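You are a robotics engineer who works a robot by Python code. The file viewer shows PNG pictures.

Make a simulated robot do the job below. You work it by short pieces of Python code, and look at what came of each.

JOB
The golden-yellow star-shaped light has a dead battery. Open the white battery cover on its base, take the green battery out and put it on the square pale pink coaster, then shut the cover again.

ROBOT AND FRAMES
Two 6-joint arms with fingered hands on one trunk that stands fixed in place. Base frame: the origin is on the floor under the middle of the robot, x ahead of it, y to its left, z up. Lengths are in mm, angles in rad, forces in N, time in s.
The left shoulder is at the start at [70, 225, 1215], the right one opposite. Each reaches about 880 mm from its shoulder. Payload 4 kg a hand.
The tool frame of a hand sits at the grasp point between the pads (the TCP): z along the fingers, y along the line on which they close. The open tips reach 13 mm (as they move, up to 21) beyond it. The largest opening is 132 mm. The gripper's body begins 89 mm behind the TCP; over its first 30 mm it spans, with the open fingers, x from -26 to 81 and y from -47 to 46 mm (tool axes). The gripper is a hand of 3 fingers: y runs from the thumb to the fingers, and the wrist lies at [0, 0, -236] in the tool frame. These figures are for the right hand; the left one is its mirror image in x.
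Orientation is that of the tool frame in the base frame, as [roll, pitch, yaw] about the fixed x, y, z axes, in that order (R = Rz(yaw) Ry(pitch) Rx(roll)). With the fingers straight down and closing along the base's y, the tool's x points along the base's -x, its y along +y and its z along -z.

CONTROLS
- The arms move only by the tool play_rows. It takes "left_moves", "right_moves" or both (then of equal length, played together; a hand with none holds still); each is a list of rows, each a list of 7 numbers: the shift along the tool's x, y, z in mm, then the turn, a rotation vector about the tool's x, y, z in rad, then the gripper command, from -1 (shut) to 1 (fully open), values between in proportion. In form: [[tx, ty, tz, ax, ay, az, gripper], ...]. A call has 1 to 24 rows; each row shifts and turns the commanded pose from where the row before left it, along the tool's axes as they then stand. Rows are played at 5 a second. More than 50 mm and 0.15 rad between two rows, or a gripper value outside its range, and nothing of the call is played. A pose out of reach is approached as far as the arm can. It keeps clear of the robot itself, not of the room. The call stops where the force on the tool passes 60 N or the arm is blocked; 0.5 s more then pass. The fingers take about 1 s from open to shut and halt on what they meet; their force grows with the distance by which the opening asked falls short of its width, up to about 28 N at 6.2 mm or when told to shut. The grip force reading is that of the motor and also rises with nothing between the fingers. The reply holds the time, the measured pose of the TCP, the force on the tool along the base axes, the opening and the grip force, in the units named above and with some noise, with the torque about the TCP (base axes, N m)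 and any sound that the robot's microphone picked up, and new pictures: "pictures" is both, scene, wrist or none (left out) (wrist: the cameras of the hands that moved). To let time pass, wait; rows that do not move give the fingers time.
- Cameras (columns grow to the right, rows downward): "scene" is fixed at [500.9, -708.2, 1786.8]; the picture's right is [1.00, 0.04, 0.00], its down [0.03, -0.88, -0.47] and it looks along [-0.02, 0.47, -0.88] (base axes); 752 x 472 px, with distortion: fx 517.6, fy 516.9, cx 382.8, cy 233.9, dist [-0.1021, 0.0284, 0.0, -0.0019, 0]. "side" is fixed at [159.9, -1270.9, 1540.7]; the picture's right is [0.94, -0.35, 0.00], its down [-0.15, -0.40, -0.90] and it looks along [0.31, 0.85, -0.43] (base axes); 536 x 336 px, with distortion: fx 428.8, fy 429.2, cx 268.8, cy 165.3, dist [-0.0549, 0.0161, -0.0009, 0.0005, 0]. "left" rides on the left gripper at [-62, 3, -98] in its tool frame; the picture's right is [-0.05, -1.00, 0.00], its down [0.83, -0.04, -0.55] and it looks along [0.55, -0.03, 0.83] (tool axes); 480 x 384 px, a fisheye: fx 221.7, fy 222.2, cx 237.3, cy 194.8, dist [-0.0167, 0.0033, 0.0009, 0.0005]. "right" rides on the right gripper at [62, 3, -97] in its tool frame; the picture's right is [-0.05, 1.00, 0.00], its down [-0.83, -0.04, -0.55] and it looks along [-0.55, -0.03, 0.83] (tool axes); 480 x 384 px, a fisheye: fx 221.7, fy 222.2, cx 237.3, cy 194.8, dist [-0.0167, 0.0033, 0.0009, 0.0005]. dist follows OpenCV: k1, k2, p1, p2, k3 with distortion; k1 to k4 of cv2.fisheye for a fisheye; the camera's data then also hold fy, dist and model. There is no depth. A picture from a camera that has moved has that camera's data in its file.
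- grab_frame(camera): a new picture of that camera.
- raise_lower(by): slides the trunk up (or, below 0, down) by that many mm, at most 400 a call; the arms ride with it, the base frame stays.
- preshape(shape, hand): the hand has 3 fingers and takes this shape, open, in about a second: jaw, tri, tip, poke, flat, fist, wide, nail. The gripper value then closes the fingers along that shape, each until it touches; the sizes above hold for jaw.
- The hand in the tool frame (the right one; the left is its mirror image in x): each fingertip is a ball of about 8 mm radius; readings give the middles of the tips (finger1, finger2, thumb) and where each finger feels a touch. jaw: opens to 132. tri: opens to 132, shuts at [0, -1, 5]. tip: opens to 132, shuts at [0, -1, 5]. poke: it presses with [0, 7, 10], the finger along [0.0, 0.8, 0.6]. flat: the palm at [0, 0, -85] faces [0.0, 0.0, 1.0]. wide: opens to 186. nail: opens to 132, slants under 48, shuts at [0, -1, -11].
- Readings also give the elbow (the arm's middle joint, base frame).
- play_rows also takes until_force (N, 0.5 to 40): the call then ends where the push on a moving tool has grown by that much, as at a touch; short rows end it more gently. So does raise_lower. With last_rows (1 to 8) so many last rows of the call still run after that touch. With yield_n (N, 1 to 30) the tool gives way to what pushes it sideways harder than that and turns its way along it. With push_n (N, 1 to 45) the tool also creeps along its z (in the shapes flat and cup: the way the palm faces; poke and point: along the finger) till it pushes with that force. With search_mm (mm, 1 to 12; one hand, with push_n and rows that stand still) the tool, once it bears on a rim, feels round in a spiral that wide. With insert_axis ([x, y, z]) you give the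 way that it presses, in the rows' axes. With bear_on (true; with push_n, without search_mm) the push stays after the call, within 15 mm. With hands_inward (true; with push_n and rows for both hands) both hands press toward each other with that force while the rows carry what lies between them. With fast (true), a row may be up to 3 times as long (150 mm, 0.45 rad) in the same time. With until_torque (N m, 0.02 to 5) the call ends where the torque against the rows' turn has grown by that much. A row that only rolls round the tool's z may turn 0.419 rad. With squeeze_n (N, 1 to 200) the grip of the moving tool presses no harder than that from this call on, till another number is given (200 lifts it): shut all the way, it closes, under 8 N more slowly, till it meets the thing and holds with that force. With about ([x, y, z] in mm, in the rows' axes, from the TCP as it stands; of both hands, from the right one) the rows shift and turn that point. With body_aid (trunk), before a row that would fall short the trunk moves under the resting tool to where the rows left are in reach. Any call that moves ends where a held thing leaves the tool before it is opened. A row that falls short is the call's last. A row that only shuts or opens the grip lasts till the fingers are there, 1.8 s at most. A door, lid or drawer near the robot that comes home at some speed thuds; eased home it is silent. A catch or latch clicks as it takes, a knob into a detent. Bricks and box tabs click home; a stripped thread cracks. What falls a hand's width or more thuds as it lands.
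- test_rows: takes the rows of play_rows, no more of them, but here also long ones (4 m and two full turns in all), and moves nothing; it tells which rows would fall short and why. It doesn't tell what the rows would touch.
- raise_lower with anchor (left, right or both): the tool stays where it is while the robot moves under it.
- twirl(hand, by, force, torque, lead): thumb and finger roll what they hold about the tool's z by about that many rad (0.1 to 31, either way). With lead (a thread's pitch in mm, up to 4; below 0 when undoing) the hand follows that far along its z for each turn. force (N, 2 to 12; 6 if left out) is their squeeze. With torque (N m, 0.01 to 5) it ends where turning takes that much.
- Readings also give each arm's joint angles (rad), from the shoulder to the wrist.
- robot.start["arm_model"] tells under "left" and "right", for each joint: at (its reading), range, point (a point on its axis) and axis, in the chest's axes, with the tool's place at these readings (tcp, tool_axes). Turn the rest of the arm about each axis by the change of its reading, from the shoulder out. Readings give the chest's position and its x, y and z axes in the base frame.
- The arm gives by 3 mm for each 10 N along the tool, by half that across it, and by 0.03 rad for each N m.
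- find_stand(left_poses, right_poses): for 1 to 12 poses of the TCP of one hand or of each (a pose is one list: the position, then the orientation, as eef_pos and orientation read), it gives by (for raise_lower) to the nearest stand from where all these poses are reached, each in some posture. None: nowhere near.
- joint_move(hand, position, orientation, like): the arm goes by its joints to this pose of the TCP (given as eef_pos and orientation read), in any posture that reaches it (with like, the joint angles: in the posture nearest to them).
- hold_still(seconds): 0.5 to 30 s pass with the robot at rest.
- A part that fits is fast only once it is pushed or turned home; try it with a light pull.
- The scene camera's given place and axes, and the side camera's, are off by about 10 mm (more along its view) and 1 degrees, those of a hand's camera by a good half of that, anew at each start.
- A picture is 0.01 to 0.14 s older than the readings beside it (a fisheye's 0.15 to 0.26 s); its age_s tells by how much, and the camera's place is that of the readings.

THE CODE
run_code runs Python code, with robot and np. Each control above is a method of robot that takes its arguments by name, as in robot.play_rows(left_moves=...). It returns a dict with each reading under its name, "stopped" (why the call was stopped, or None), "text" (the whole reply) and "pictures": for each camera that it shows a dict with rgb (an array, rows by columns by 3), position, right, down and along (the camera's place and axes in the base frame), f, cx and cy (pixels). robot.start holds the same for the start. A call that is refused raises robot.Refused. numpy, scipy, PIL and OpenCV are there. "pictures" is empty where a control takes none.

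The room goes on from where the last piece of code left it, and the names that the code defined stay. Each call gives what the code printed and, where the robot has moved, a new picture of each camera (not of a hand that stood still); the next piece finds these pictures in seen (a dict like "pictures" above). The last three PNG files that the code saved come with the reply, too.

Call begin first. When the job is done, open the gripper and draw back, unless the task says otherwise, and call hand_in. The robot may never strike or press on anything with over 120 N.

Request:
begin()

```text
The code runs in /workdir/runs/start0.
clock: 0.0
left_eef_pos: [546.6, 223.8, 1136.7]
left_orientation: [-3.141, -0.001, -3.14]
left_wrist_force: [-0.8, -0.7, -0.1]
left_moment: [0.03, 0.01, 0.02]
left_width: 131.6
left_finger_force: 0.0
left_shape: jaw
left_fingertips: [[-11.4, 74.6, 5.3], [11.8, 74.5, 4.5], [0.2, -75.4, 4.2]]
left_joint angles: [2.738, 0.0, 0.0, 1.635, 0.0, -1.086, 1.571]
left_elbow: [222.5, 226.2, 1500.2]
right_eef_pos: [455.1, -441.8, 1108.0]
right_orientation: [-3.136, -0.047, -3.131]
right_wrist_force: [0.4, 0.4, 0.0]
right_moment: [0.0, 0.02, 0.01]
right_width: 131.9
right_finger_force: 0.1
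right_shape: jaw
right_fingertips: [[11.3, 73.7, 5.0], [-12.6, 73.5, 4.8], [0.7, -75.1, 4.2]]
right_joint angles: [2.997, 0.846, 0.0, 1.777, -0.883, -1.323, -1.421]
right_elbow: [130.5, -465.0, 1422.8]
trunk travel left (down, up): [-748.0, 92.0]
chest position: [22.9, -0.0, 1214.8]
chest axes: [[0.9998, 0.0005, -0.0191], [-0.0005, 1.0, 0.0], [0.0191, 0.0, 0.9998]]
at 0 s; pictures: scene, right, left, side
```

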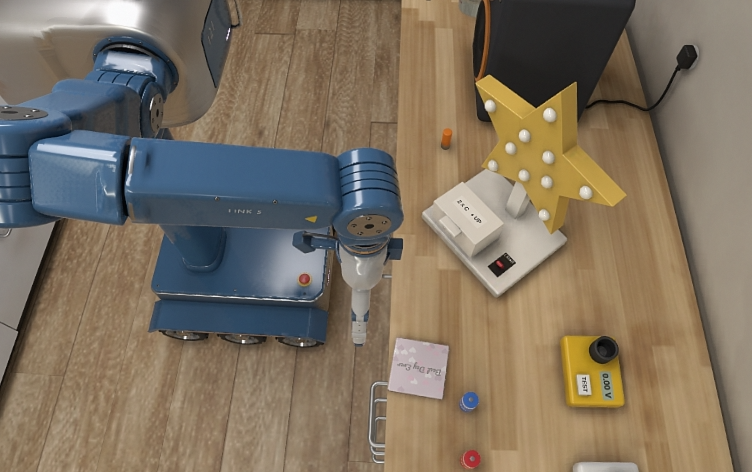

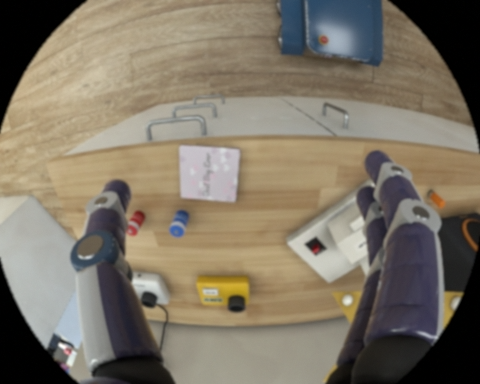

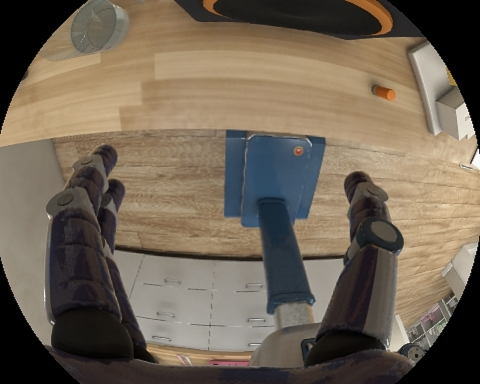

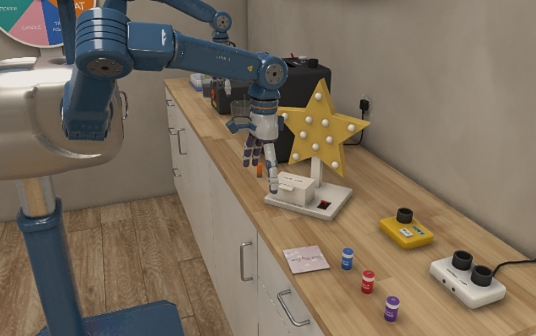

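```python
import numpy as np, cv2
from PIL import Image
from scipy.spatial.transform import Rotation as Rot
s=robot.start
print(s.keys())
for k,p in s['pictures'].items():
    print(k,{a:(b if a!='rgb' else b.shape) for a,b in p.items()})
print(s['arm_model'])
def crop(p,box,sc,name):
    im=Image.fromarray(p['rgb'] if isinstance(p,dict) else p).crop(box)
    im=im.resize((int(im.width*sc),int(im.height*sc)),Image.BICUBIC); im.save(name)
crop(s['pictures']['scene'],(400,130,620,320),5,'a.png')
crop(s['pictures']['side'],(240,130,380,290),6,'b.png')
crop(s['pictures']['right'],(160,120,460,330),3.5,'c.png')
```

```text
dict_keys(['stopped', 'text', 'clock', 'left_eef_pos', 'left_orientation', 'left_wrist_force', 'left_moment', 'left_width', 'left_finger_force', 'left_shape', 'left_fingertips', 'left_joint angles', 'left_elbow', 'right_eef_pos', 'right_orientation', 'right_wrist_force', 'right_moment', 'right_width', 'right_finger_force', 'right_shape', 'right_fingertips', 'right_joint angles', 'right_elbow', 'trunk travel left (down, up)', 'chest position', 'chest axes', 'pictures', 'arm_model'])
scene {'position': array([ 500.9, -708.2, 1786.8]), 'right': array([0.9993, 0.0387, 0.    ]), 'down': array([ 0.0341, -0.8809, -0.472 ]), 'along': array([-0.0182,  0.4717, -0.8816]), 'f': 517.6, 'cx': 382.8, 'cy': 233.9, 'fy': 516.9, 'dist': array([-0.1021,  0.0284,  0.    , -0.0019,  0.    ]), 'model': 'radial', 'age_s': 0.041, 'rgb': (472, 752, 3)}
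right {'position': array([ 396.7, -437.6, 1209. ]), 'right': array([ 0.041 ,  0.9991, -0.0096]), 'down': array([ 0.8565, -0.0302,  0.5152]), 'along': array([ 0.5145, -0.0293, -0.857 ]), 'f': 221.7, 'cx': 237.3, 'cy': 194.8, 'fy': 222.2, 'dist': array([-0.0167,  0.0033,  0.0009,  0.0005]), 'model': 'fisheye', 'age_s': 0.176, 'rgb': (384, 480, 3)}
left {'position': array([ 611.2,  227.9, 1234.5]), 'right': array([ 0.0528, -0.9986,  0.0016]), 'down': array([-0.8295, -0.043 ,  0.5569]), 'along': array([-0.556 , -0.0307, -0.8306]), 'f': 221.7, 'cx': 237.3, 'cy': 194.8, 'fy': 222.2, 'dist': array([-0.0167,  0.0033,  0.0009,  0.0005]), 'model': 'fisheye', 'age_s': 0.242, 'rgb': (384, 480, 3)}
side {'position': array([  159.9, -1270.9,  1540.7]), 'right': array([ 0.9373, -0.3486,  0.    ]), 'down': array([-0.1502, -0.4038, -0.9025]), 'along': array([ 0.3146,  0.8458, -0.4308]), 'f': 428.8, 'cx': 268.8, 'cy': 165.3, 'fy': 429.2, 'dist': array([-0.0549,  0.0161, -0.0009,  0.0005,  0.    ]), 'model': 'radial', 'age_s': 0.045, 'rgb': (336, 536, 3)}
{'left': {'at': [2.7379, 0.0, 0.0, 1.63537, 0.0, -1.08472, 1.5708], 'range': [[-1.15192, 2.96706], [-0.40143, 2.56563], [0.0, 0.0], [0.03491, 2.51327], [-2.86234, 2.86234], [-2.00713, 2.00713], [-3.00197, 3.00197]], 'point': [[46.8, 155.0, 1.3], [46.8, 225.0, 1.4], [83.1, 225.0, 91.1], [195.6, 225.0, 289.1], [300.2, 225.0, 272.0], [494.6, 225.0, 178.3], [496.6, 225.0, 123.3]], 'axis': [[0.0, -1.0, 0.0], [-0.9269, 0.0, 0.3752], [0.0, 0.0, 0.0], [0.0, 1.0, 0.0001], [-0.9008, 0.0, 0.4342], [0.0, -1.0, -0.0001], [-0.0368, -0.0001, 0.9993]], 'slides': [False, False, False, False, False, False, False], 'tcp': [503.3, 225.0, -57.9], 'tool_axes': [[-0.9993, 0.0001, -0.0368], [0.0001, 1.0, 0.0001], [0.0368, 0.0001, -0.9993]]}, 'right': {'at': [2.9976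, 0.84718, 0.0, 1.77692, -0.88401, -1.32226, -1.42052], 'range': [[-1.15192, 2.96706], [-0.40143, 2.56563], [0.0, 0.0], [0.03491, 2.51327], [-2.86234, 2.86234], [-2.00713, 2.00713], [-3.00197, 3.00197]], 'point': [[46.8, -155.0, 1.3], [46.8, -225.0, 1.3], [54.8, -297.5, 64.9], [103.2, -466.7, 209.5], [208.6, -473.2, 202.0], [414.6, -440.0, 146.6], [414.1, -440.5, 91.6]], 'axis': [[0.0, -1.0, 0.0], [0.9922, 0.0, -0.1246], [0.0, 0.0, 0.0], [0.0934, 0.6621, 0.7436], [0.9543, 0.1534, -0.2565], [0.1603, -0.987, 0.006], [-0.0097, -0.0077, -0.9999]], 'slides': [False, False, False, False, False, False, False], 'tcp': [412.3, -441.9, -89.7], 'tool_axes': [[-0.9999, -0.0106, 0.0098], [-0.0107, 0.9999, -0.0076], [-0.0097, -0.0077, -0.9999]]}}
at 0 s; pictures: a.png, b.png, c.png
```

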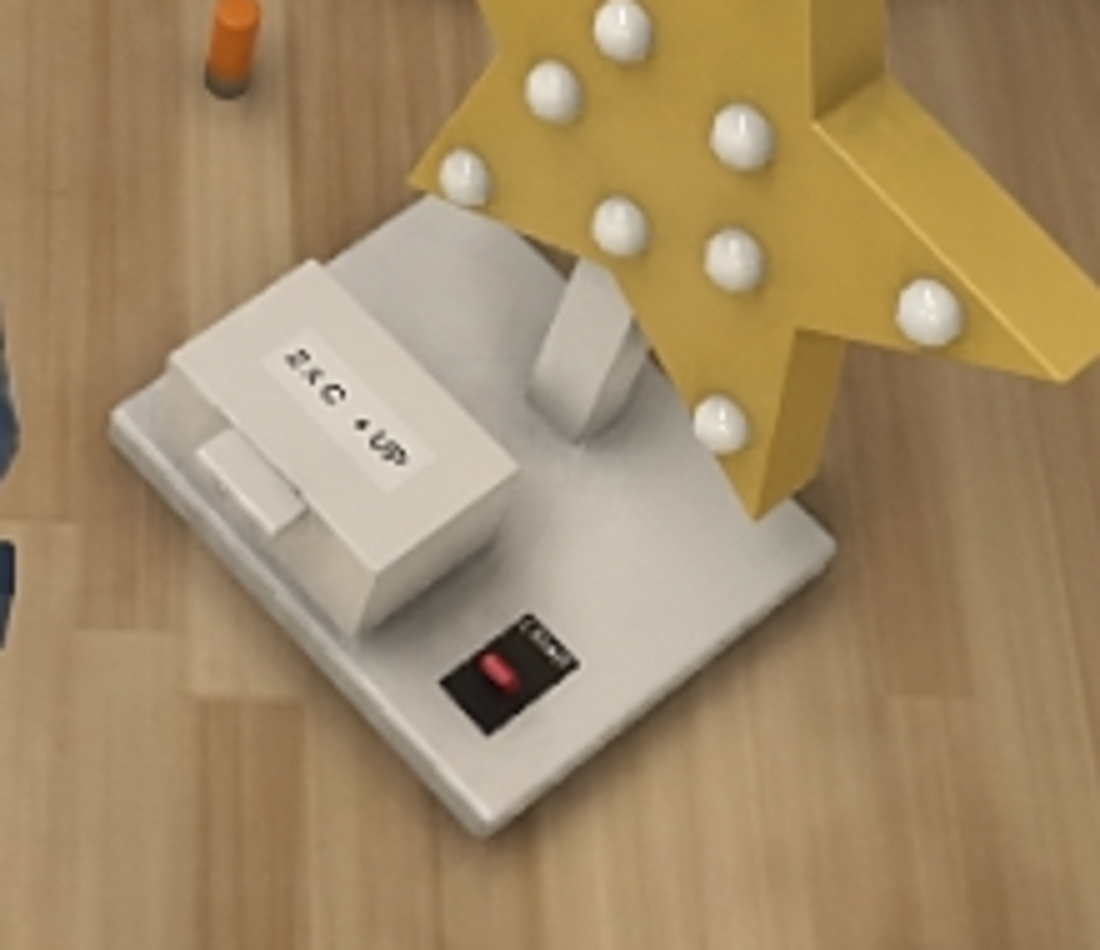

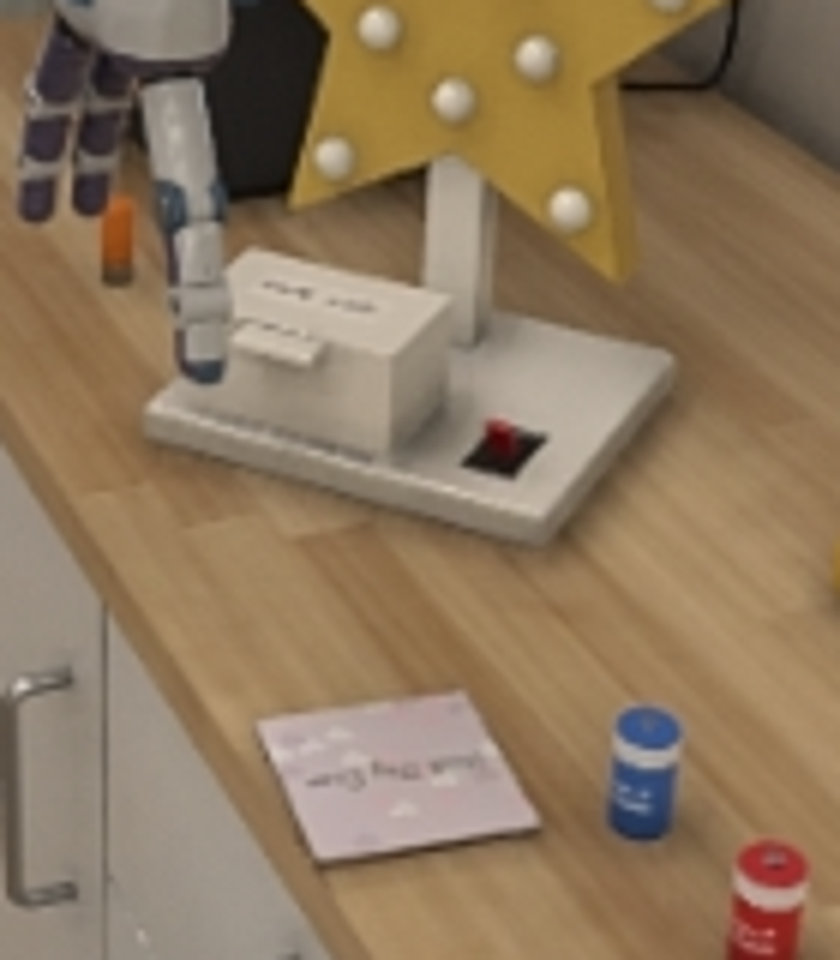

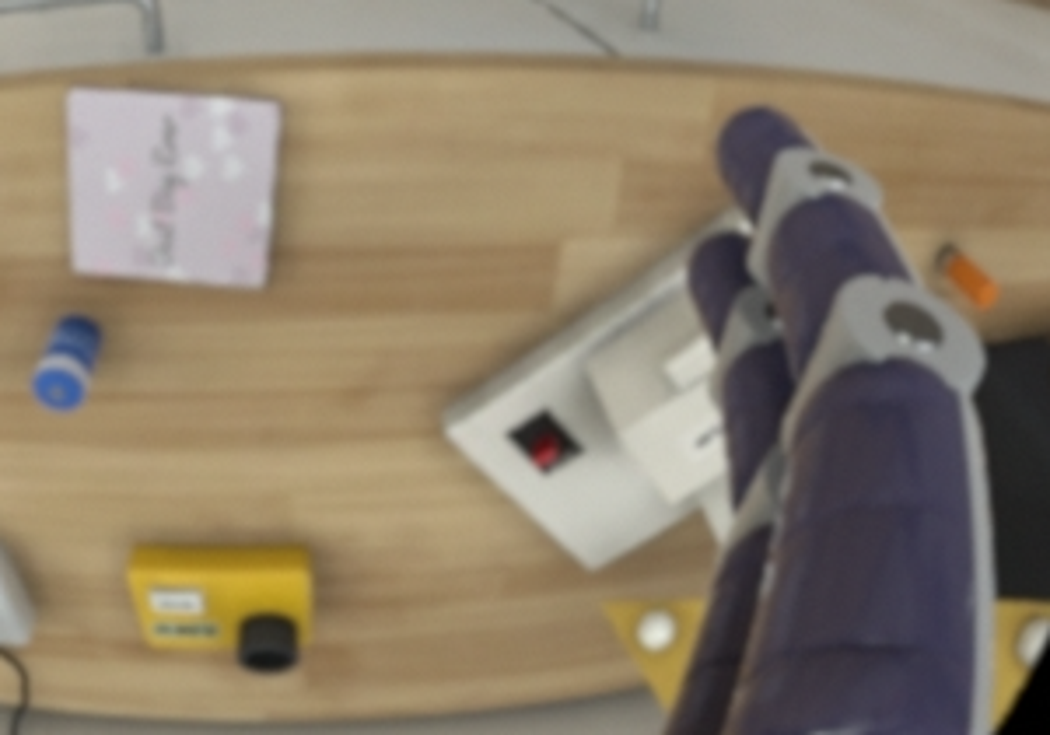

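```python
def ray(p,uv):
    K=np.array([[p['f'],0,p['cx']],[0,p.get('fy',p['f']),p['cy']],[0,0,1]])
    pt=np.array([[uv]],float)
    if p['model']=='fisheye':
        n=cv2.fisheye.undistortPoints(pt,K,np.array(p['dist'],float))[0,0]
    else:
        n=cv2.undistortPoints(pt,K,np.array(p['dist'],float))[0,0]
    d=n[0]*np.array(p['right'])+n[1]*np.array(p['down'])+np.array(p['along'])
    return np.array(p['position'],float),d/np.linalg.norm(d)
def proj(p,X):
    X=np.atleast_2d(np.array(X,float))
    K=np.array([[p['f'],0,p['cx']],[0,p.get('fy',p['f']),p['cy']],[0,0,1]])
    M=np.array([p['right'],p['down'],p['along']])
    c=(X-p['position'])@M.T
    if p['model']=='fisheye':
        r=np.hypot(c[:,0],c[:,1]);th=np.arctan2(r,c[:,2]);k=p['dist']
        td=th*(1+k[0]*th**2+k[1]*th**4+k[2]*th**6+k[3]*th**8)
        return np.stack([K[0,0]*td*c[:,0]/r+K[0,2],K[1,1]*td*c[:,1]/r+K[1,2]],1)
    return cv2.projectPoints(c.reshape(-1,1,3),np.zeros(3),np.zeros(3),K,np.array(p['dist'],float))[0].reshape(-1,2)
def tri(obs):
    A=np.zeros((3,3));b=np.zeros(3);rs=[]
    for p,uv in obs:
        o,d=ray(p,uv);M=np.eye(3)-np.outer(d,d);A+=M;b+=M@o;rs.append((o,M))
    X=np.linalg.solve(A,b)
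    return X.round(1),[round(float(np.linalg.norm(M@(X-o))),1) for o,M in rs]
def onz(p,uv,z):
    o,d=ray(p,uv);return (o+d*(z-o[2])/d[2]).round(1)
P0=s['pictures']
def un(uv,box,sc): return (box[0]+(uv[0]+.5)/sc-.5,box[1]+(uv[1]+.5)/sc-.5)
A=lambda *uv:(P0['scene'],un(uv,(400,130),5))
B=lambda *uv:(P0['side'],un(uv,(240,130),6))
C=lambda *uv:(P0['right'],un(uv,(160,120),3.5))
print('lid FR',tri([A(376,570),B(391,355),C(619,430)]))
print('lid BR',tri([A(519,467),B(452,295),C(675,503)]))
print('lid BL',tri([A(314,260),B(249,247)]))
print('box FR bottom',tri([A(357,636),B(389,456),C(587,365)]))
print('base FR top',tri([A(485,822),B(540,520),C(446,428)]))
print('base BR top',tri([A(835,542),B(675,354),C(592,570)]))
print('base FL top',tri([A(111,413),B(146,407)]))
print('tab R',tri([A(275,533),B(311,360),C(680,388)]))
print('coaster',tri([(P0['scene'],(397,338)),B(257,720),C(281,102)]))
print('coaster',tri([(P0['scene'],(449,345)),B(465,692),C(265,287)]))
print('coaster',tri([(P0['scene'],(443,399)),B(540,826),C(74,271)]))
print('coaster',tri([(P0['scene'],(388,390)),B(319,862),C(68,90)]))
print('star tip R low',tri([A(757,519),B(616,281),C(603,602)]))
print('star tip L low',tri([A(408,183),B(289,208)]))
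print('star top',tri([(P0['scene'],(577,82)),(P0['side'],(321,78))]))
print('star R',tri([(P0['scene'],(613,206)),(P0['side'],(367,122))]))
print('blue top',tri([(P0['scene'],(470,399)),B(650,724),C(58,388)]))
```

```text
lid FR (array([ 650.8, -274.4,  943.8]), [3.8, 9.6, 7.6])
lid BR (array([ 705.9, -228.8,  947.8]), [2.6, 11.6, 9.3])
lid BL (array([ 634.3, -120.8,  926.7]), [4.1, 4.1])
box FR bottom (array([ 653.2, -273.1,  885.9]), [3.3, 10.3, 8.7])
base FR top (array([ 697.4, -349.4,  884. ]), [5.0, 10.2, 7.8])
base BR top (array([ 844.4, -226. ,  888.2]), [4.4, 13.9, 10.4])
base FL top (array([ 559. , -159.1,  863.7]), [1.9, 1.9])
tab R (array([ 616.6, -256.4,  944.1]), [0.6, 13.6, 14.1])
coaster (array([ 512.7, -436.6,  870. ]), [5.7, 5.2, 5.1])
coaster (array([ 607.8, -448. ,  871.8]), [6.2, 7.9, 6.9])
coaster (array([ 593.8, -545.3,  875.6]), [7.2, 8.2, 6.5])
coaster (array([ 499.5, -533.4,  873.9]), [7.3, 5.9, 5.9])
star tip R low (array([ 789.6, -251.4,  953.1]), [5.1, 13.7, 9.3])
star tip L low (array([674.7, -80.1, 925.3]), [4.0, 4.0])
star top (array([ 765.4, -126.2, 1219.8]), [10.2, 10.2])
star R (array([ 830.3, -290.4, 1127.1]), [6.5, 6.5])
blue top (array([ 634.6, -552. ,  920.4]), [6.3, 7.1, 5.8])
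at 0 s; pictures: none, as the robot has not moved
```

```python
last=dict(s)
def Rof(o): return Rot.from_euler('xyz',o).as_matrix()
def pose(h='right'): return np.array(last[h+'_eef_pos'],float),Rof(last[h+'_orientation'])
def Rz(d): return Rot.from_euler('z',d,degrees=True).as_matrix()
def Ry(d): return Rot.from_euler('y',d,degrees=True).as_matrix()
def Rx(d): return Rot.from_euler('x',d,degrees=True).as_matrix()
DOWN=np.diag([-1.,1,-1])
def upd(r):
    for k,v in r.items():
        if k not in('pictures',): last[k]=v
    return r
def mkrows(p0,R0,way,step=35,ast=0.12):
    rows=[];p=p0.copy();R=R0.copy()
    for (p1,R1,g) in way:
        p1=np.array(p1,float)
        rv=Rot.from_matrix(R.T@R1).as_rotvec()
        n=int(max(1,np.ceil(np.linalg.norm(p1-p)/step),np.ceil(np.linalg.norm(rv)/ast)))
        dp=(p1-p)/n
        for i in range(n):
            rows.append([*(R.T@dp),*(rv/n),g]);R=R@Rot.from_rotvec(rv/n).as_matrix()
        p=p1
    return [[float(x) for x in r] for r in rows]
def show(h='right'):
    print(h,'pos',last[h+'_eef_pos'],'ori',last[h+'_orientation'],'F',last[h+'_wrist_force'],'M',last[h+'_moment'],'w',last[h+'_width'],'ff',last[h+'_finger_force'],'stopped',last['stopped'])
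def go(way,h='right',step=35,ast=0.12,pictures='none',test=False,**kw):
    p0,R0=pose(h);rows=mkrows(p0,R0,way,step,ast)
    if test:
        print(robot.test_rows(**{h+'_moves':rows[:24]})['text']);return
    for i in range(0,len(rows),24):
        r=upd(robot.play_rows(**{h+'_moves':rows[i:i+24]},pictures=pictures,**kw))
        if r['stopped']: break
    show(h);return r
views={}
def snap(name,cam='right'):
    r=robot.grab_frame(camera=cam)
    p=r['pictures'][cam];p['tcp']=pose(cam if cam in('left','right') else 'right');views[name]=p;return p
go([([520,-310,1060],Rz(38)@DOWN,1)],test=True)
r=go([([520,-310,1060],Rz(38)@DOWN,1)])
print(r['text'])
r=upd(robot.hold_still(seconds=0.5));show()
p=snap('v1');print({k:v for k,v in p.items() if k!='rgb'})
crop(p,(120,100,360,340),4,'a.png')
```

```text
every row is in reach
right fingertips at the last pose, as now bent (base frame): [[464.0, -259.0, 1056.0], [483.0, -245.0, 1056.0], [565.0, -369.0, 1057.0]]
right pos [520.1, -310.3, 1060.5] ori [3.141, 0.0, -2.478] F [0.3, -0.3, -0.8] M [0.01, 0.02, 0.02] w 131.9 ff 0.0 stopped None
clock: 2.5
left_eef_pos: [545.4, 224.8, 1135.8]
left_orientation: [-3.141, -0.001, -3.14]
left_wrist_force: [0.3, 0.0, 0.3]
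left_moment: [0.02, 0.02, 0.0]
left_width: 131.6
left_finger_force: 0.1
left_shape: jaw
left_fingertips: [[-11.4, 74.6, 5.3], [11.8, 74.5, 4.5], [0.2, -75.4, 4.2]]
left_joint angles: [2.738, 0.0, 0.0, 1.641, 0.0, -1.082, 1.571]
left_elbow: [222.5, 226.2, 1500.2]
right_eef_pos: [520.1, -310.3, 1060.5]
right_orientation: [3.141, 0.0, -2.478]
right_wrist_force: [0.3, -0.3, -0.8]
right_moment: [0.01, 0.02, 0.02]
right_width: 131.9
right_finger_force: 0.0
right_shape: jaw
right_fingertips: [[11.3, 73.7, 5.0], [-12.6, 73.5, 4.8], [0.7, -75.1, 4.2]]
right_joint angles: [2.7, 0.311, 0.0, 1.808, -0.365, -0.887, -2.138]
right_elbow: [230.1, -323.0, 1480.8]
right joints allow a turn about the tool's z of: [5.061, -0.698]
trunk travel left (down, up): [-748.0, 92.0]
chest position: [22.5, -0.3, 1214.8]
chest axes: [[0.9998, 0.0005, -0.0188], [-0.0004, 1.0, 0.0003], [0.0188, -0.0003, 0.9998]]
right pos [519.6, -310.3, 1060.4] ori [3.141, 0.0, -2.478] F [0.0, -0.6, 0.8] M [0.01, -0.03, 0.01] w 131.9 ff 0.1 stopped None
{'position': array([ 467.8, -346.8, 1158.1]), 'right': array([-0.5761,  0.8174, -0.0013]), 'down': array([0.6788, 0.4794, 0.5563]), 'along': array([ 0.4554,  0.3196, -0.831 ]), 'f': 221.7, 'cx': 237.3, 'cy': 194.8, 'fy': 222.2, 'dist': array([-0.0167,  0.0033,  0.0009,  0.0005]), 'model': 'fisheye', 'age_s': 0.176, 'tcp': (array([ 519.6, -310.3, 1060.4]), array([[-7.87784422e-01, -6.15950949e-01, -3.65045584e-04],
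       [-6.15951058e-01,  7.87784283e-01,  4.66883238e-04],
       [ 2.71050543e-20,  5.92653555e-04, -9.99999824e-01]]))}
at 3 s; pictures: scene, right, side, a.png
```

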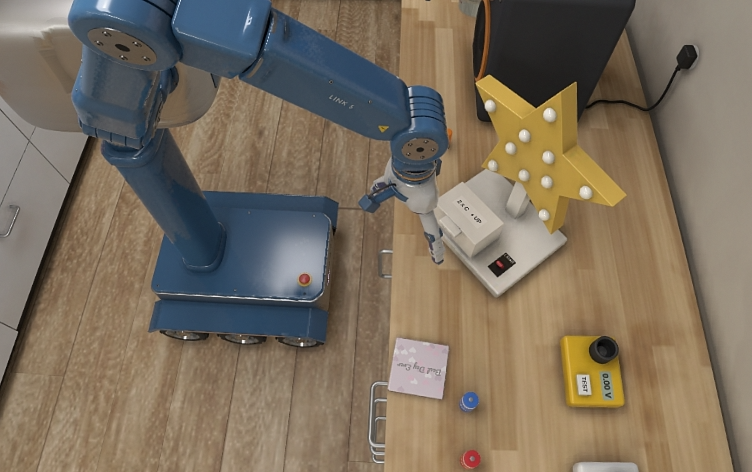

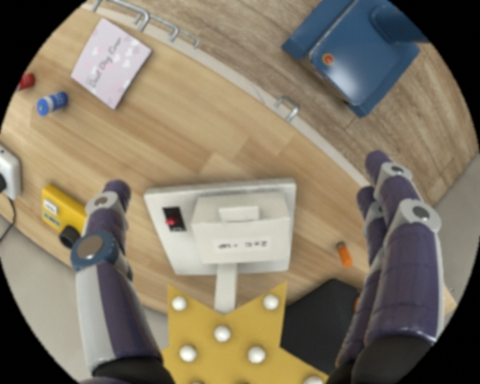

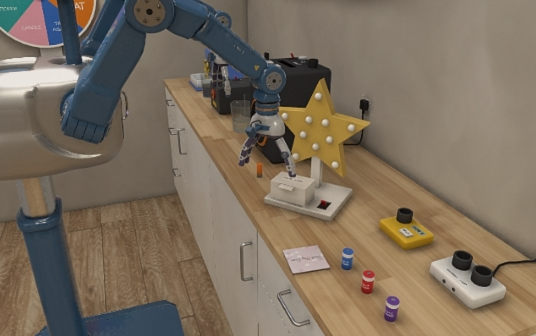

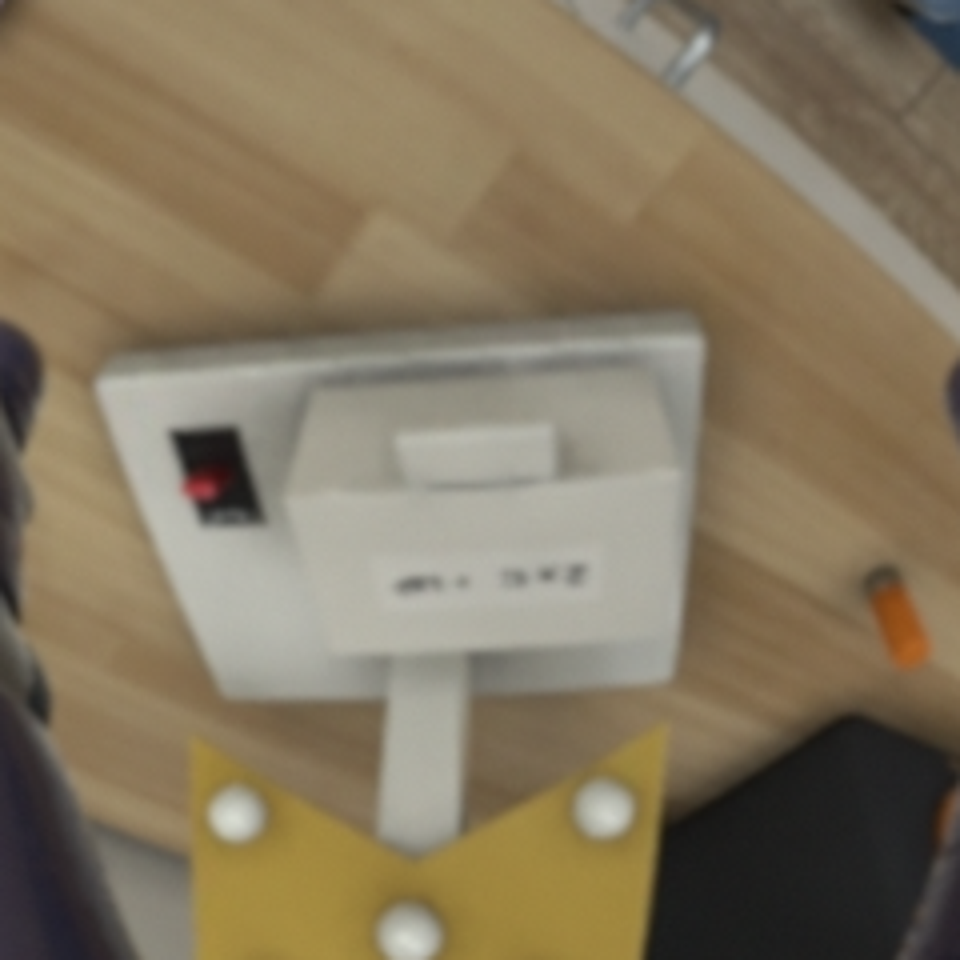

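```python
def snap(name,cam='right',n=4):
    upd(robot.hold_still(seconds=0.6))
    ps=[robot.grab_frame(camera=cam)['pictures'][cam] for i in range(n)]
    p=dict(ps[-1]);p['rgb']=np.mean([q['rgb'].astype(float) for q in ps],0).round().astype(np.uint8)
    for k in('position','right','down','along'): p[k]=np.mean([q[k] for q in ps],0)
    p['tcp']=pose(cam if cam in('left','right') else 'right');views[name]=p;return p
def sharp(rgb,a=1.5,sg=1.3):
    f=rgb.astype(float);return np.clip(f+a*(f-cv2.GaussianBlur(f,(0,0),sg)),0,255).astype(np.uint8)
p=snap('v1')
go([([560,-275,990],Rz(38)@DOWN,1)])
p=snap('v2');crop(sharp(p['rgb']),(100,100,380,340),4,'a.png')
go([([560,-300,1030],Rz(38)@DOWN,1),([665,-390,1020],Rz(72)@DOWN,1)])
p=snap('v3');crop(sharp(p['rgb']),(100,100,380,340),4,'b.png')
crop(sharp(views['v1']['rgb']),(100,100,380,340),4,'c.png')
```

```text
right pos [559.5, -273.5, 990.9] ori [3.141, -0.002, -2.478] F [0.1, -0.1, 0.2] M [0.01, 0.0, -0.01] w 131.9 ff 0.0 stopped None
right pos [660.8, -388.5, 1021.4] ori [-3.138, -0.006, -1.911] F [0.5, 0.7, 1.2] M [-0.03, 0.0, -0.02] w 131.9 ff 0.0 stopped None
at 9 s; pictures: scene, right, side, a.png, b.png, c.png
```

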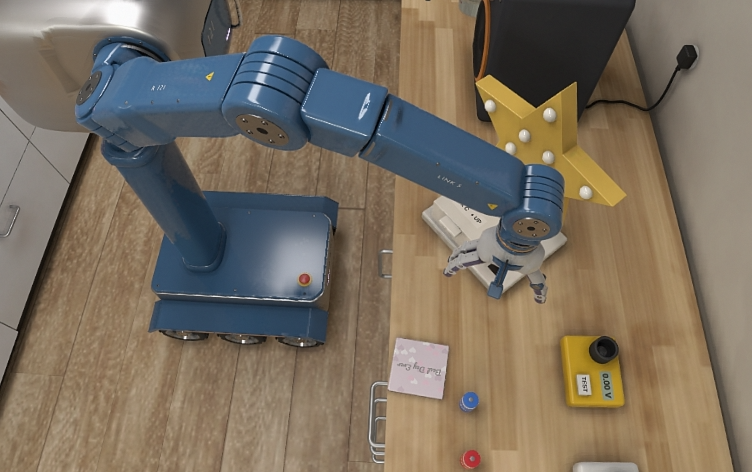

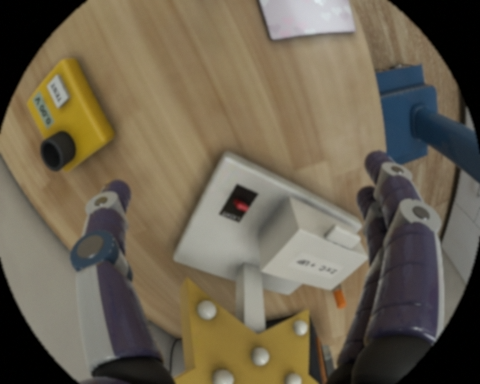

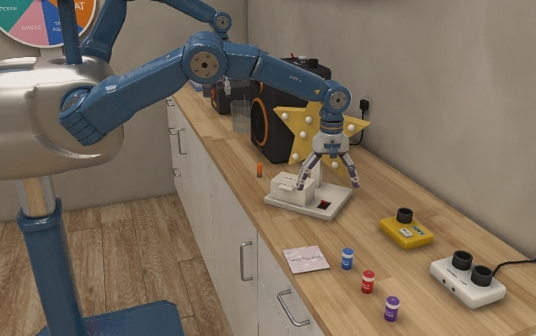

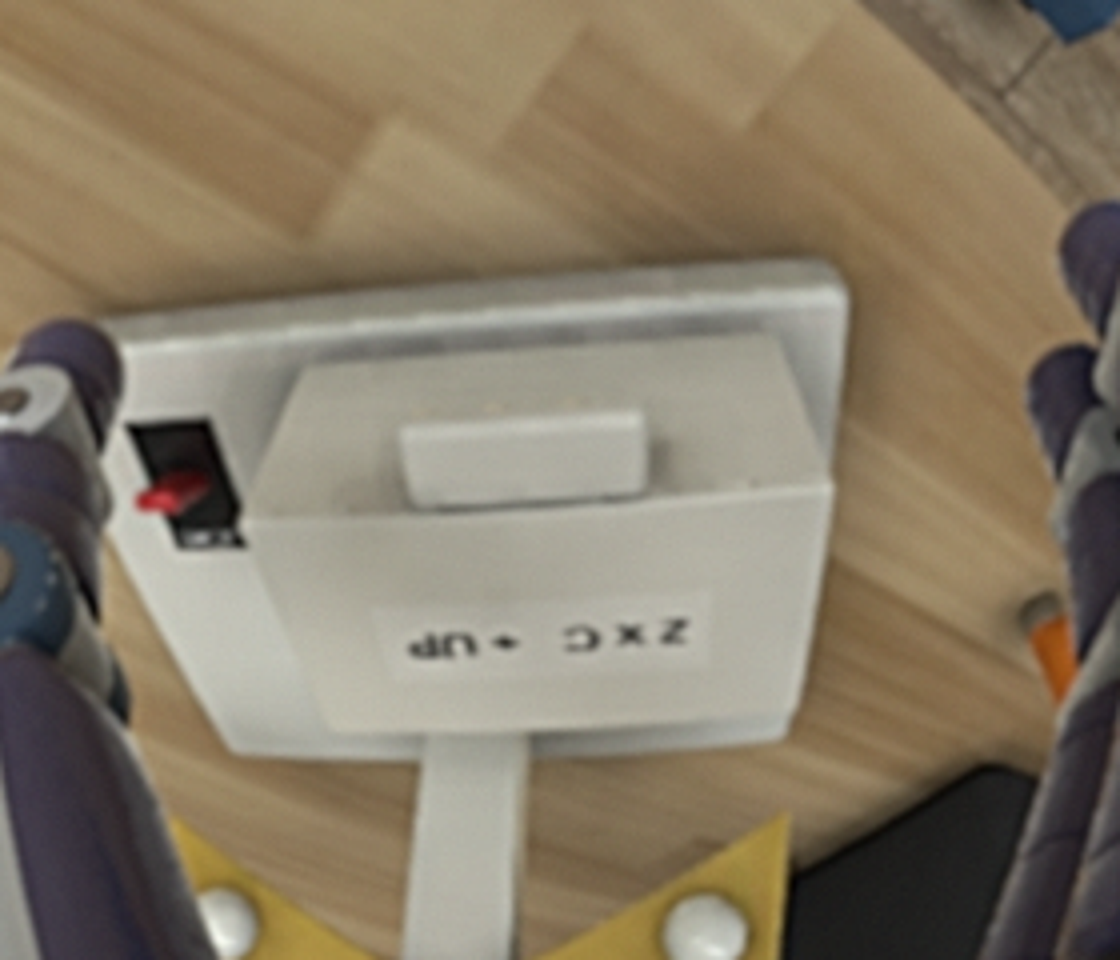

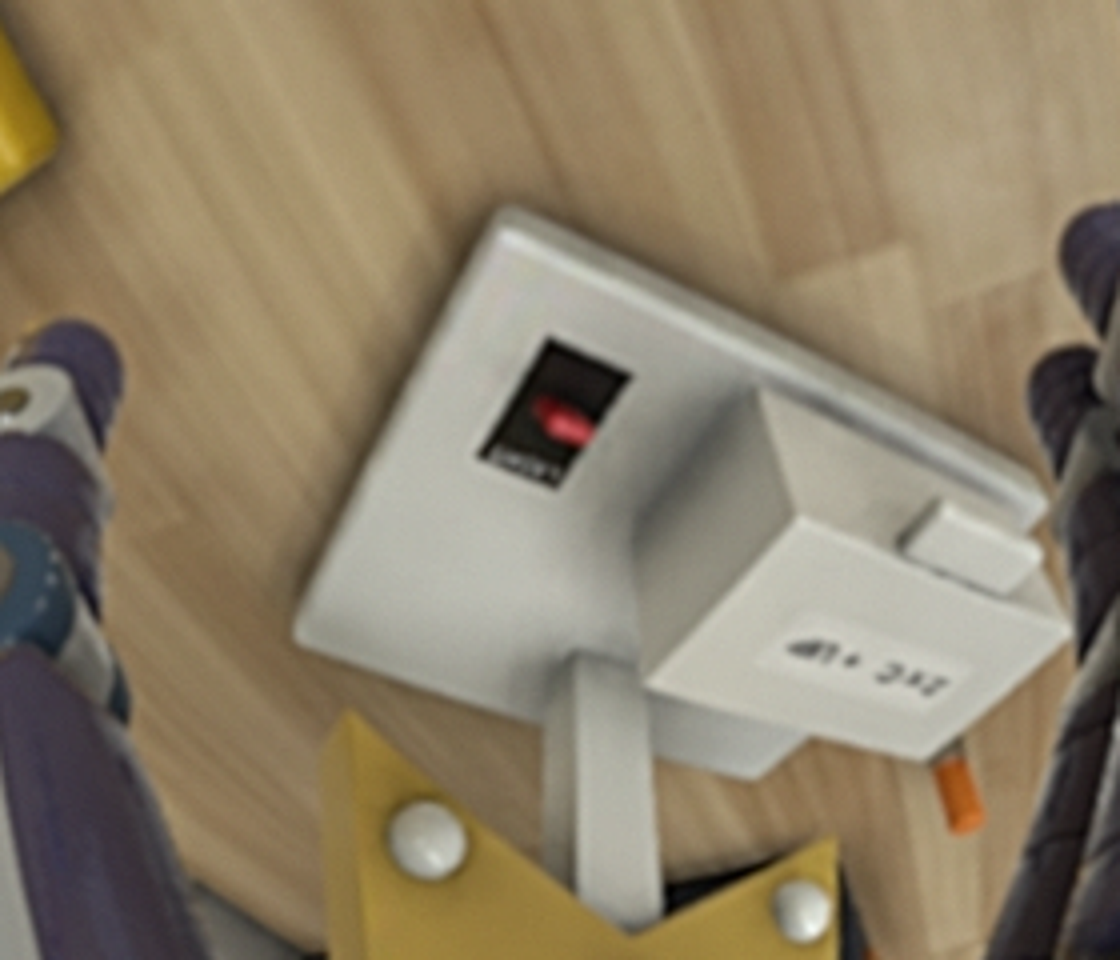

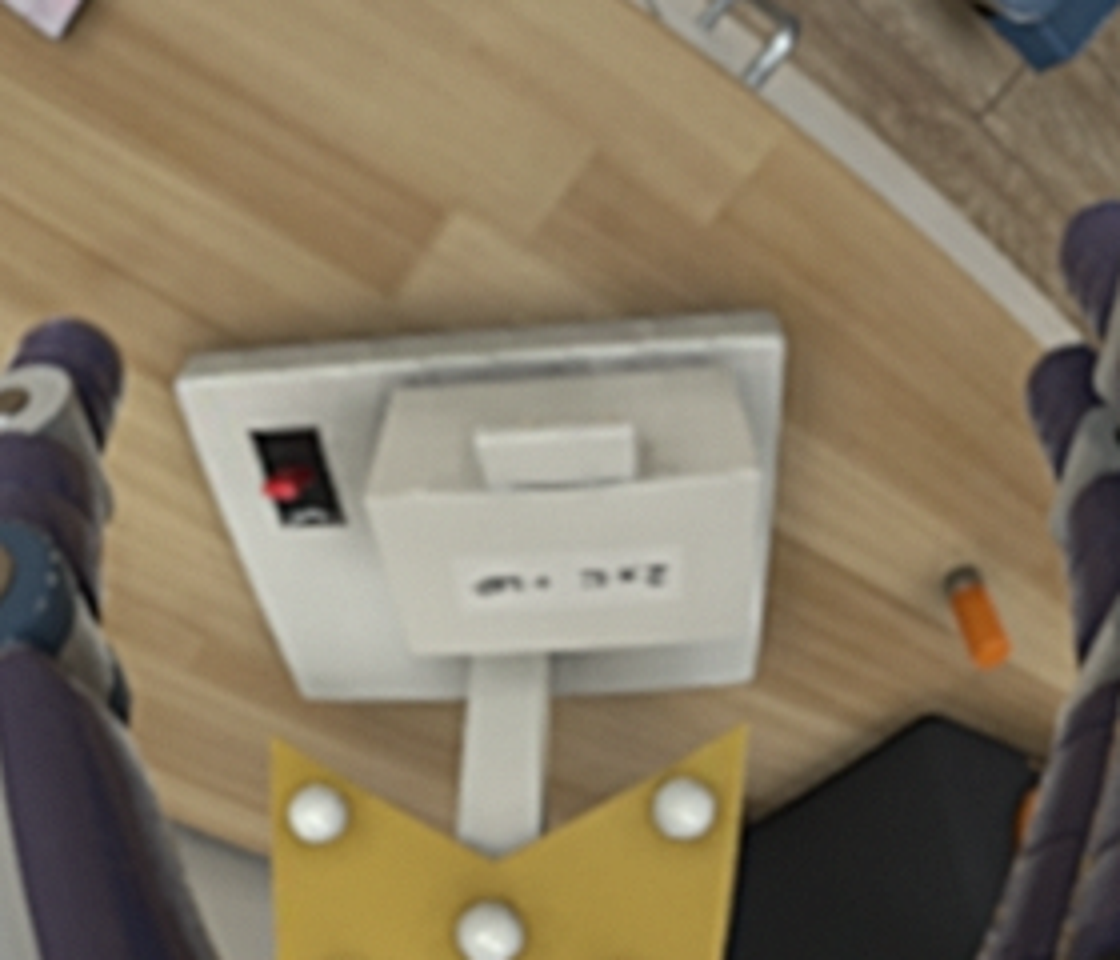

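```python
show()
from scipy.optimize import least_squares
views['scene']=P0['scene'];views['side']=P0['side'];views['v0']=dict(P0['right']);views['v0']['tcp']=(np.array(s['right_eef_pos']),Rof(s['right_orientation']))
U=lambda *uv:un(uv,(100,100),4)
a=lambda *uv:un(uv,(400,130),5)
b=lambda *uv:un(uv,(240,130),6)
c=lambda *uv:un(uv,(160,120),3.5)
obs={
'lidFR':{'v1':U(368,495),'v2':U(243,520),'v3':U(801,516),'scene':a(376,570),'side':b(391,355),'v0':c(619,430)},
'lidFL':{'v1':U(756,469),'v2':U(834,484),'v3':U(1070,630),'scene':a(169,357)},
'lidBR':{'v1':U(415,656),'v2':U(331,733),'v3':U(646,686),'scene':a(519,467),'side':b(452,295),'v0':c(675,503)},
'lidBL':{'v1':U(742,640),'v2':U(800,712),'v3':U(927,761),'scene':a(314,260),'side':b(249,247)},
'boxFR':{'v1':U(394,388),'v2':U(304,368),'v3':U(760,388),'scene':a(357,636),'side':b(389,456),'v0':c(587,365)},
'boxFL':{'v1':U(722,366),'v2':U(774,333)},
'tabR':{'v1':U(475,436),'v2':U(401,430),'v3':U(945,506),'scene':a(275,533)},
'tabL':{'v1':U(632,427),'v2':U(642,413),'v3':U(1040,548),'scene':a(196,452)},
'tabRb':{'v2':U(413,506),'v3':U(903,548),'scene':a(305,507)},
'tabLb':{'v2':U(645,492),'v3':U(1005,594),'scene':a(232,428)},
'swFR':{'v1':U(250,431),'v2':U(126,424),'v3':U(549,337),'scene':a(488,737),'v0':c(507,434)},
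'swFL':{'v1':U(318,427),'v2':U(212,418),'v3':U(634,375),'scene':a(439,683),'v0':c(548,407)},
'swBL':{'v1':U(346,525),'v2':U(248,548),'v3':U(556,491),'scene':a(529,613),'v0':c(583,448)},
'swBR':{'v1':U(281,527),'v2':U(178,549),'v3':U(476,459),'scene':a(580,664)},
'starR':{'v1':U(273,738),'v3':U(351,708),'scene':a(757,519),'side':b(616,281),'v0':c(603,602)},
'starL':{'v1':U(748,724),'v2':U(789,813),'v3':U(837,837),'scene':a(408,183),'side':b(289,208)},
'starN':{'v1':U(496,859),'v3':U(633,936)},
'bulbR':{'v1':U(317,814),'v3':U(427,840),'scene':a(720,425),'side':b(570,209),'v0':c(656,630)},
'bulbL':{'v1':U(684,809),'v2':U(705,935),'v3':U(802,911),'scene':a(464,178),'side':b(334,158)},
'wood1':{'v1':U(453,211),'v2':U(385,117),'v3':U(906,243),'scene':a(192,694)},
'wood2':{'v1':U(594,148),'v2':U(586,26)},
'wood3':{'v1':U(708,224),'v2':U(749,126),'scene':a(192,632)},
'baseBR':{'v1':U(304,698),'v2':U(234,754),'v3':U(294,638),'scene':a(835,542),'side':b(675,354),'v0':c(592,570)},
'baseBL':{'v1':U(753,680),'v2':U(787,738),'v3':U(754,779)},
'baseFR':{'v1':U(178,384),'v3':U(501,230),'scene':a(485,822),'side':b(540,520),'v0':c(446,428)},
'baseFL':{'v1':U(783,343),'v2':U(847,295),'scene':a(111,413),'side':b(146,407)},
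'c1':{'scene':(397,338),'side':b(257,720),'v0':c(281,102),'v1':(152,50.5)},
'c2':{'scene':(449,345),'side':b(465,692),'v0':c(265,287),'v1':(114,108.5),'v3':(355,31)},
'c3':{'scene':(443,399),'side':b(540,826),'v0':c(74,271),'v1':(70.5,76),'v3':(271,39.5)},
'c4':{'scene':(388,390),'side':b(319,862),'v0':c(68,90),'v1':(102,18)},
}
def corr(p,x):
    q=dict(p);M=np.array([p['right'],p['down'],p['along']]).T
    q['position']=np.array(p['position'])+M@x[:3]
    M2=M@Rot.from_rotvec(x[3:6]).as_matrix()
    q['right'],q['down'],q['along']=M2.T;return q
def camidx(v): return {'scene':1,'side':2}.get(v,0)
def BA():
    names=list(obs)
    X0=np.array([tri([(views[v],uv) for v,uv in obs[n].items()])[0] for n in names])
    def res(x):
        cs={v:corr(views[v],x[6*camidx(v):6*camidx(v)+6]) for v in views}
        X=x[18:].reshape(-1,3);r=[]
        for i,n in enumerate(names):
            for v,uv in obs[n].items(): r+=list((proj(cs[v],X[i])[0]-uv)/0.6)
        r+=list(x[0:3]/4)+list(x[3:6]/0.01)
        for k in(6,12): r+=list(x[k:k+3]/10)+list(x[k+3:k+6]/0.017)
        return np.array(r)
    sol=least_squares(res,np.r_[np.zeros(18),X0.ravel()],loss='soft_l1',x_scale=np.r_[[1,1,1,.003,.003,.003]*3,np.ones(X0.size)])
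    print('cams',sol.x[:18].reshape(3,6).round(4),'rms',np.sqrt(np.mean(sol.fun**2))*0.6)
    return sol.x[:18].reshape(3,6),dict(zip(names,sol.x[18:].reshape(-1,3)))
CX,PT=BA()
for n in PT: print(n,PT[n].round(1))
```

```text
right pos [661.5, -389.8, 1020.3] ori [-3.136, -0.006, -1.911] F [0.6, -0.6, 0.6] M [-0.01, 0.0, -0.02] w 131.9 ff 0.2 stopped None
cams [[-6.3006e+00  8.3597e+00 -4.0200e-02  1.4200e-02  3.2000e-03  4.9000e-03]
 [-6.5580e-01  6.7785e+00  8.3089e+00 -1.0000e-03 -5.2000e-03  3.7000e-03]
 [ 2.0565e+00 -8.2043e+00  7.6230e+00  1.0400e-02  6.0000e-03  1.2800e-02]] rms 6.8533546963233
lidFR [ 640.4 -296.   971.9]
lidFL [ 569.3 -210.1  972.2]
lidBR [ 693.9 -251.4  972.9]
lidBL [ 621.8 -167.   975.2]
boxFR [ 640.  -296.   918.4]
boxFL [ 561.7 -223.8  940.7]
tabR [ 605.2 -280.5  969.9]
tabL [ 578.7 -248.1  968.9]
tabRb [ 617.9 -270.5  970.7]
tabLb [ 591.  -237.8  971. ]
swFR [ 689.3 -330.8  913.2]
swFL [ 672.2 -310.2  913.1]
swBL [ 707.  -282.1  915.4]
swBR [ 725.1 -301.3  913.6]
starR [ 777.2 -270.   972.6]
starL [ 659.1 -129.9  974.6]
starN [ 717.8 -201.1 1025.2]
bulbR [ 756.9 -253.5 1009.8]
bulbL [ 674.  -153.4 1010.5]
wood1 [ 583.5 -310.2  894.6]
wood2 [ 541.8 -282.6  883.4]
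wood3 [622.5 -76.9 468.1]
baseBR [ 829.4 -245.3  910.1]
baseBL [692.5 -79.7 910.8]
baseFR [ 689.  -363.1  909.1]
baseFL [ 551.6 -200.   914.1]
c1 [ 509.4 -446.1  897.6]
c2 [ 597.  -457.6  902.3]
c3 [ 588.4 -548.   896.8]
c4 [ 497.5 -537.5  898.3]
at 9 s; pictures: none, as the robot has not moved
```

```python
del obs['wood3']['scene']
CX,PT=BA()
def cv(v): return corr(views[v],CX[camidx(v)])
for n in PT: print(n,PT[n].round(1),{v:tuple((proj(cv(v),PT[n])[0]-uv).round(1).tolist()) for v,uv in obs[n].items()})
for v in('v0','v1','v2','v3'):
    p=views[v];t,R=p['tcp'];print(v,(R.T@(p['position']-t)).round(1),(R.T@p['along']).round(4),(R.T@p['right']).round(4))
```

```text
cams [[-6.5202e+00  8.3940e+00  2.5100e-02  1.4100e-02  4.0000e-03  4.7000e-03]
 [-3.6661e+00  4.6280e+00  9.2869e+00 -3.4000e-03 -1.8000e-03  3.1000e-03]
 [ 1.9597e+00 -8.6154e+00  7.9465e+00  1.0100e-02  6.1000e-03  1.2600e-02]] rms 6.812513852577532
lidFR [ 640.5 -296.   972. ] {'v1': (0.3, 0.6), 'v2': (0.1, 0.0), 'v3': (0.2, -0.7), 'scene': (-0.0, 0.6), 'side': (0.1, 0.2), 'v0': (0.2, 0.9)}
lidFL [ 569.4 -210.3  972.3] {'v1': (1.0, 0.9), 'v2': (-0.3, -0.2), 'v3': (0.2, -0.4), 'scene': (0.3, 0.1)}
lidBR [ 694.  -251.4  973. ] {'v1': (-0.4, -0.2), 'v2': (0.2, 0.2), 'v3': (0.0, 0.2), 'scene': (0.0, -0.3), 'side': (-0.2, 0.1), 'v0': (-1.0, -0.4)}
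lidBL [ 621.8 -167.2  975.3] {'v1': (0.9, -0.7), 'v2': (-1.0, 0.1), 'v3': (-0.1, 0.4), 'scene': (-0.6, -0.2), 'side': (0.2, -0.1)}
boxFR [ 640.  -296.   918.5] {'v1': (0.3, 1.2), 'v2': (-0.1, 0.4), 'v3': (-0.1, -0.2), 'scene': (-0.9, 0.5), 'side': (-0.2, -0.2), 'v0': (-0.5, -0.7)}
boxFL [ 562.  -223.4  940. ] {'v1': (0.6, 1.1), 'v2': (-0.3, -0.4)}
tabR [ 605.2 -280.6  969.9] {'v1': (1.3, 0.4), 'v2': (-0.3, 0.1), 'v3': (-0.0, -0.5), 'scene': (-0.3, 0.2)}
tabL [ 578.8 -248.2  969. ] {'v1': (0.5, -0.2), 'v2': (-0.3, -0.2), 'v3': (-0.0, 0.7), 'scene': (0.2, 0.2)}
tabRb [ 618.  -270.5  970.8] {'v2': (0.0, -0.3), 'v3': (0.1, 0.6), 'scene': (0.8, 0.4)}
tabLb [ 591.  -237.9  971.1] {'v2': (-0.1, -0.2), 'v3': (-0.1, 0.2), 'scene': (-0.2, -0.3)}
swFR [ 689.4 -330.7  913.2] {'v1': (0.3, 0.1), 'v2': (-0.2, 0.1), 'v3': (0.1, -0.1), 'scene': (0.2, -0.4), 'v0': (-0.3, -0.4)}
swFL [ 672.3 -310.1  913.2] {'v1': (0.5, 0.0), 'v2': (-0.3, 0.1), 'v3': (-0.0, 0.0), 'scene': (0.0, -0.1), 'v0': (-0.4, -0.3)}
swBL [ 707.2 -282.   915.4] {'v1': (-0.5, -0.0), 'v2': (1.2, 0.2), 'v3': (0.2, -0.4), 'scene': (0.0, 0.2), 'v0': (-0.1, 0.9)}
swBR [ 725.2 -301.2  913.6] {'v1': (0.4, 0.1), 'v2': (-0.2, 0.3), 'v3': (0.1, -0.4), 'scene': (0.0, 0.0)}
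starR [ 777.3 -269.9  972.6] {'v1': (0.1, -0.0), 'v3': (-0.3, 1.2), 'scene': (-0.5, -0.0), 'side': (0.3, 0.4), 'v0': (-0.6, -0.6)}
starL [ 659.  -130.   974.7] {'v1': (-0.2, -0.2), 'v2': (-0.0, 0.1), 'v3': (-0.3, 0.0), 'scene': (-0.7, -0.3), 'side': (-0.1, -0.0)}
starN [ 717.8 -201.1 1025.2] {'v1': (0.0, -0.1), 'v3': (-0.0, 0.1)}
bulbR [ 757.  -253.3 1009.8] {'v1': (-0.2, 0.0), 'v3': (0.1, 0.2), 'scene': (0.3, -0.2), 'side': (-0.0, 0.0), 'v0': (-0.3, -0.9)}
bulbL [ 673.9 -153.5 1010.6] {'v1': (-0.0, -0.4), 'v2': (0.1, 0.1), 'v3': (0.0, 0.2), 'scene': (0.2, 0.1), 'side': (-0.0, -0.0)}
wood1 [ 583.6 -310.2  894.7] {'v1': (0.4, 0.3), 'v2': (-0.1, -0.4), 'v3': (0.0, 0.2), 'scene': (0.3, 0.4)}
wood2 [ 541.9 -282.6  883.5] {'v1': (0.7, -0.0), 'v2': (-0.4, 0.0)}
wood3 [ 535.6 -244.1  907.5] {'v1': (0.7, 0.2), 'v2': (-0.4, -0.1)}
baseBR [ 829.6 -245.1  909.9] {'v1': (0.5, -0.0), 'v2': (-0.3, -0.0), 'v3': (-0.1, 0.9), 'scene': (0.1, 0.2), 'side': (-0.2, 0.1), 'v0': (-0.5, -0.9)}
baseBL [692.5 -79.7 910.9] {'v1': (0.1, -0.1), 'v2': (-0.1, -0.3), 'v3': (-0.0, 0.7)}
baseFR [ 689.1 -363.   909. ] {'v1': (0.2, -0.5), 'v3': (0.5, -0.2), 'scene': (1.3, 0.0), 'side': (0.7, -0.0), 'v0': (0.4, 0.9)}
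baseFL [ 551.7 -199.9  913.9] {'v1': (-0.1, -0.5), 'v2': (0.0, 0.1), 'scene': (0.2, -0.1), 'side': (-0.0, -0.2)}
c1 [ 509.6 -446.   897.7] {'scene': (-0.1, -0.3), 'side': (0.0, 0.8), 'v0': (0.1, 0.8), 'v1': (-0.0, -0.4)}
c2 [ 597.1 -457.5  902.4] {'scene': (-1.6, -0.1), 'side': (-1.2, -1.2), 'v0': (-0.2, -0.2), 'v1': (-0.8, -0.9), 'v3': (-79.0, 7.3)}
c3 [ 588.5 -547.9  896.9] {'scene': (-0.3, -0.5), 'side': (0.1, -0.1), 'v0': (1.1, 0.1), 'v1': (0.8, -0.6), 'v3': (-23.7, -76.2)}
c4 [ 497.6 -537.4  898.5] {'scene': (0.3, 0.3), 'side': (0.1, -0.1), 'v0': (0.3, 0.4), 'v1': (0.2, -1.2)}
v0 [ 63.    4.3 -98.2] [-0.5539 -0.0301  0.8321] [-0.052   0.9986  0.0016]
v1 [ 63.1   3.2 -97.6] [-0.5554 -0.0293  0.8311] [-0.0499  0.9987  0.0019]
v2 [ 64.5   4.2 -97.2] [-0.5551 -0.0288  0.8314] [-5.140e-02  9.986e-01  3.000e-04]
v3 [ 61.6   5.6 -97.5] [-0.5542 -0.0253  0.832 ] [-0.0511  0.9986 -0.0038]
at 9 s; pictures: none, as the robot has not moved
```

```python
obs['c2']['v3']=(271,39.5);del obs['c3']['v3'];obs['c1']['v3']=(355,31)
CX,PT=BA()
for n in PT: print(n,PT[n].round(1),max(np.abs(proj(cv(v),PT[n])[0]-uv).max().round(1) for v,uv in obs[n].items()))
p=views['v1'];t,R=p['tcp']
im=cv2.resize(sharp(p['rgb']),None,fx=3,fy=3,interpolation=cv2.INTER_CUBIC)
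for q,col in((p,(255,0,0)),(cv('v1'),(0,255,0))):
    for f in last['right_fingertips']:
        X=t+R@np.array(f);uv=proj(q,X)[0];rr=8/np.linalg.norm(X-q['position'])*222
        cv2.circle(im,tuple(((uv+.5)*3).astype(int).tolist()),int(rr*3),col,1)
Image.fromarray(im[380:760,200:1350]).save('a.png')
```

```text
cams [[-6.3275e+00  7.7495e+00  1.9930e-01  1.1100e-02  2.5000e-03  3.4000e-03]
 [-5.0750e-01  4.8327e+00  5.1028e+00 -4.1000e-03 -5.6000e-03 -1.0000e-03]
 [ 5.0553e+00 -3.6988e+00  2.0002e+00  1.3600e-02  3.3000e-03  8.7000e-03]] rms 0.4046410010787906
lidFR [ 640.6 -296.   971.7] 0.9
lidFL [ 569.3 -210.3  972. ] 1.1
lidBR [ 694.1 -251.3  973. ] 0.9
lidBL [ 621.8 -167.   975.1] 1.1
boxFR [ 640.3 -296.   918.3] 1.0
boxFL [ 561.3 -224.9  942.3] 1.0
tabR [ 605.3 -280.6  969.7] 1.3
tabL [ 578.8 -248.2  968.7] 0.7
tabRb [ 618.  -270.6  970.5] 0.7
tabLb [ 591.  -237.9  970.8] 0.4
swFR [ 689.7 -330.8  913.3] 0.5
swFL [ 672.6 -310.2  913.2] 0.5
swBL [ 707.4 -282.2  915.7] 1.0
swBR [ 725.5 -301.2  913.8] 0.5
starR [ 777.6 -269.8  973. ] 1.4
starL [ 659.  -130.   974.8] 0.5
starN [ 717.7 -201.1 1025.5] 0.2
bulbR [ 757.3 -253.1 1010. ] 0.8
bulbL [ 673.9 -153.4 1010.6] 0.4
wood1 [ 583.9 -310.3  894.3] 0.4
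wood2 [ 542.  -282.9  884.7] 0.8
wood3 [ 535.6 -245.   909.2] 0.7
baseBR [ 829.9 -245.   910.5] 1.0
baseBL [692.6 -79.8 911.2] 0.6
baseFR [ 689.5 -363.1  908.9] 1.0
baseFL [ 551.8 -200.1  913.6] 0.7
c1 [ 509.8 -446.6  897.2] 0.8
c2 [ 601.4 -458.   896.5] 0.5
c3 [ 590.4 -550.2  895.5] 0.4
c4 [ 498.7 -538.7  895.9] 0.9
at 9 s; pictures: a.png
```

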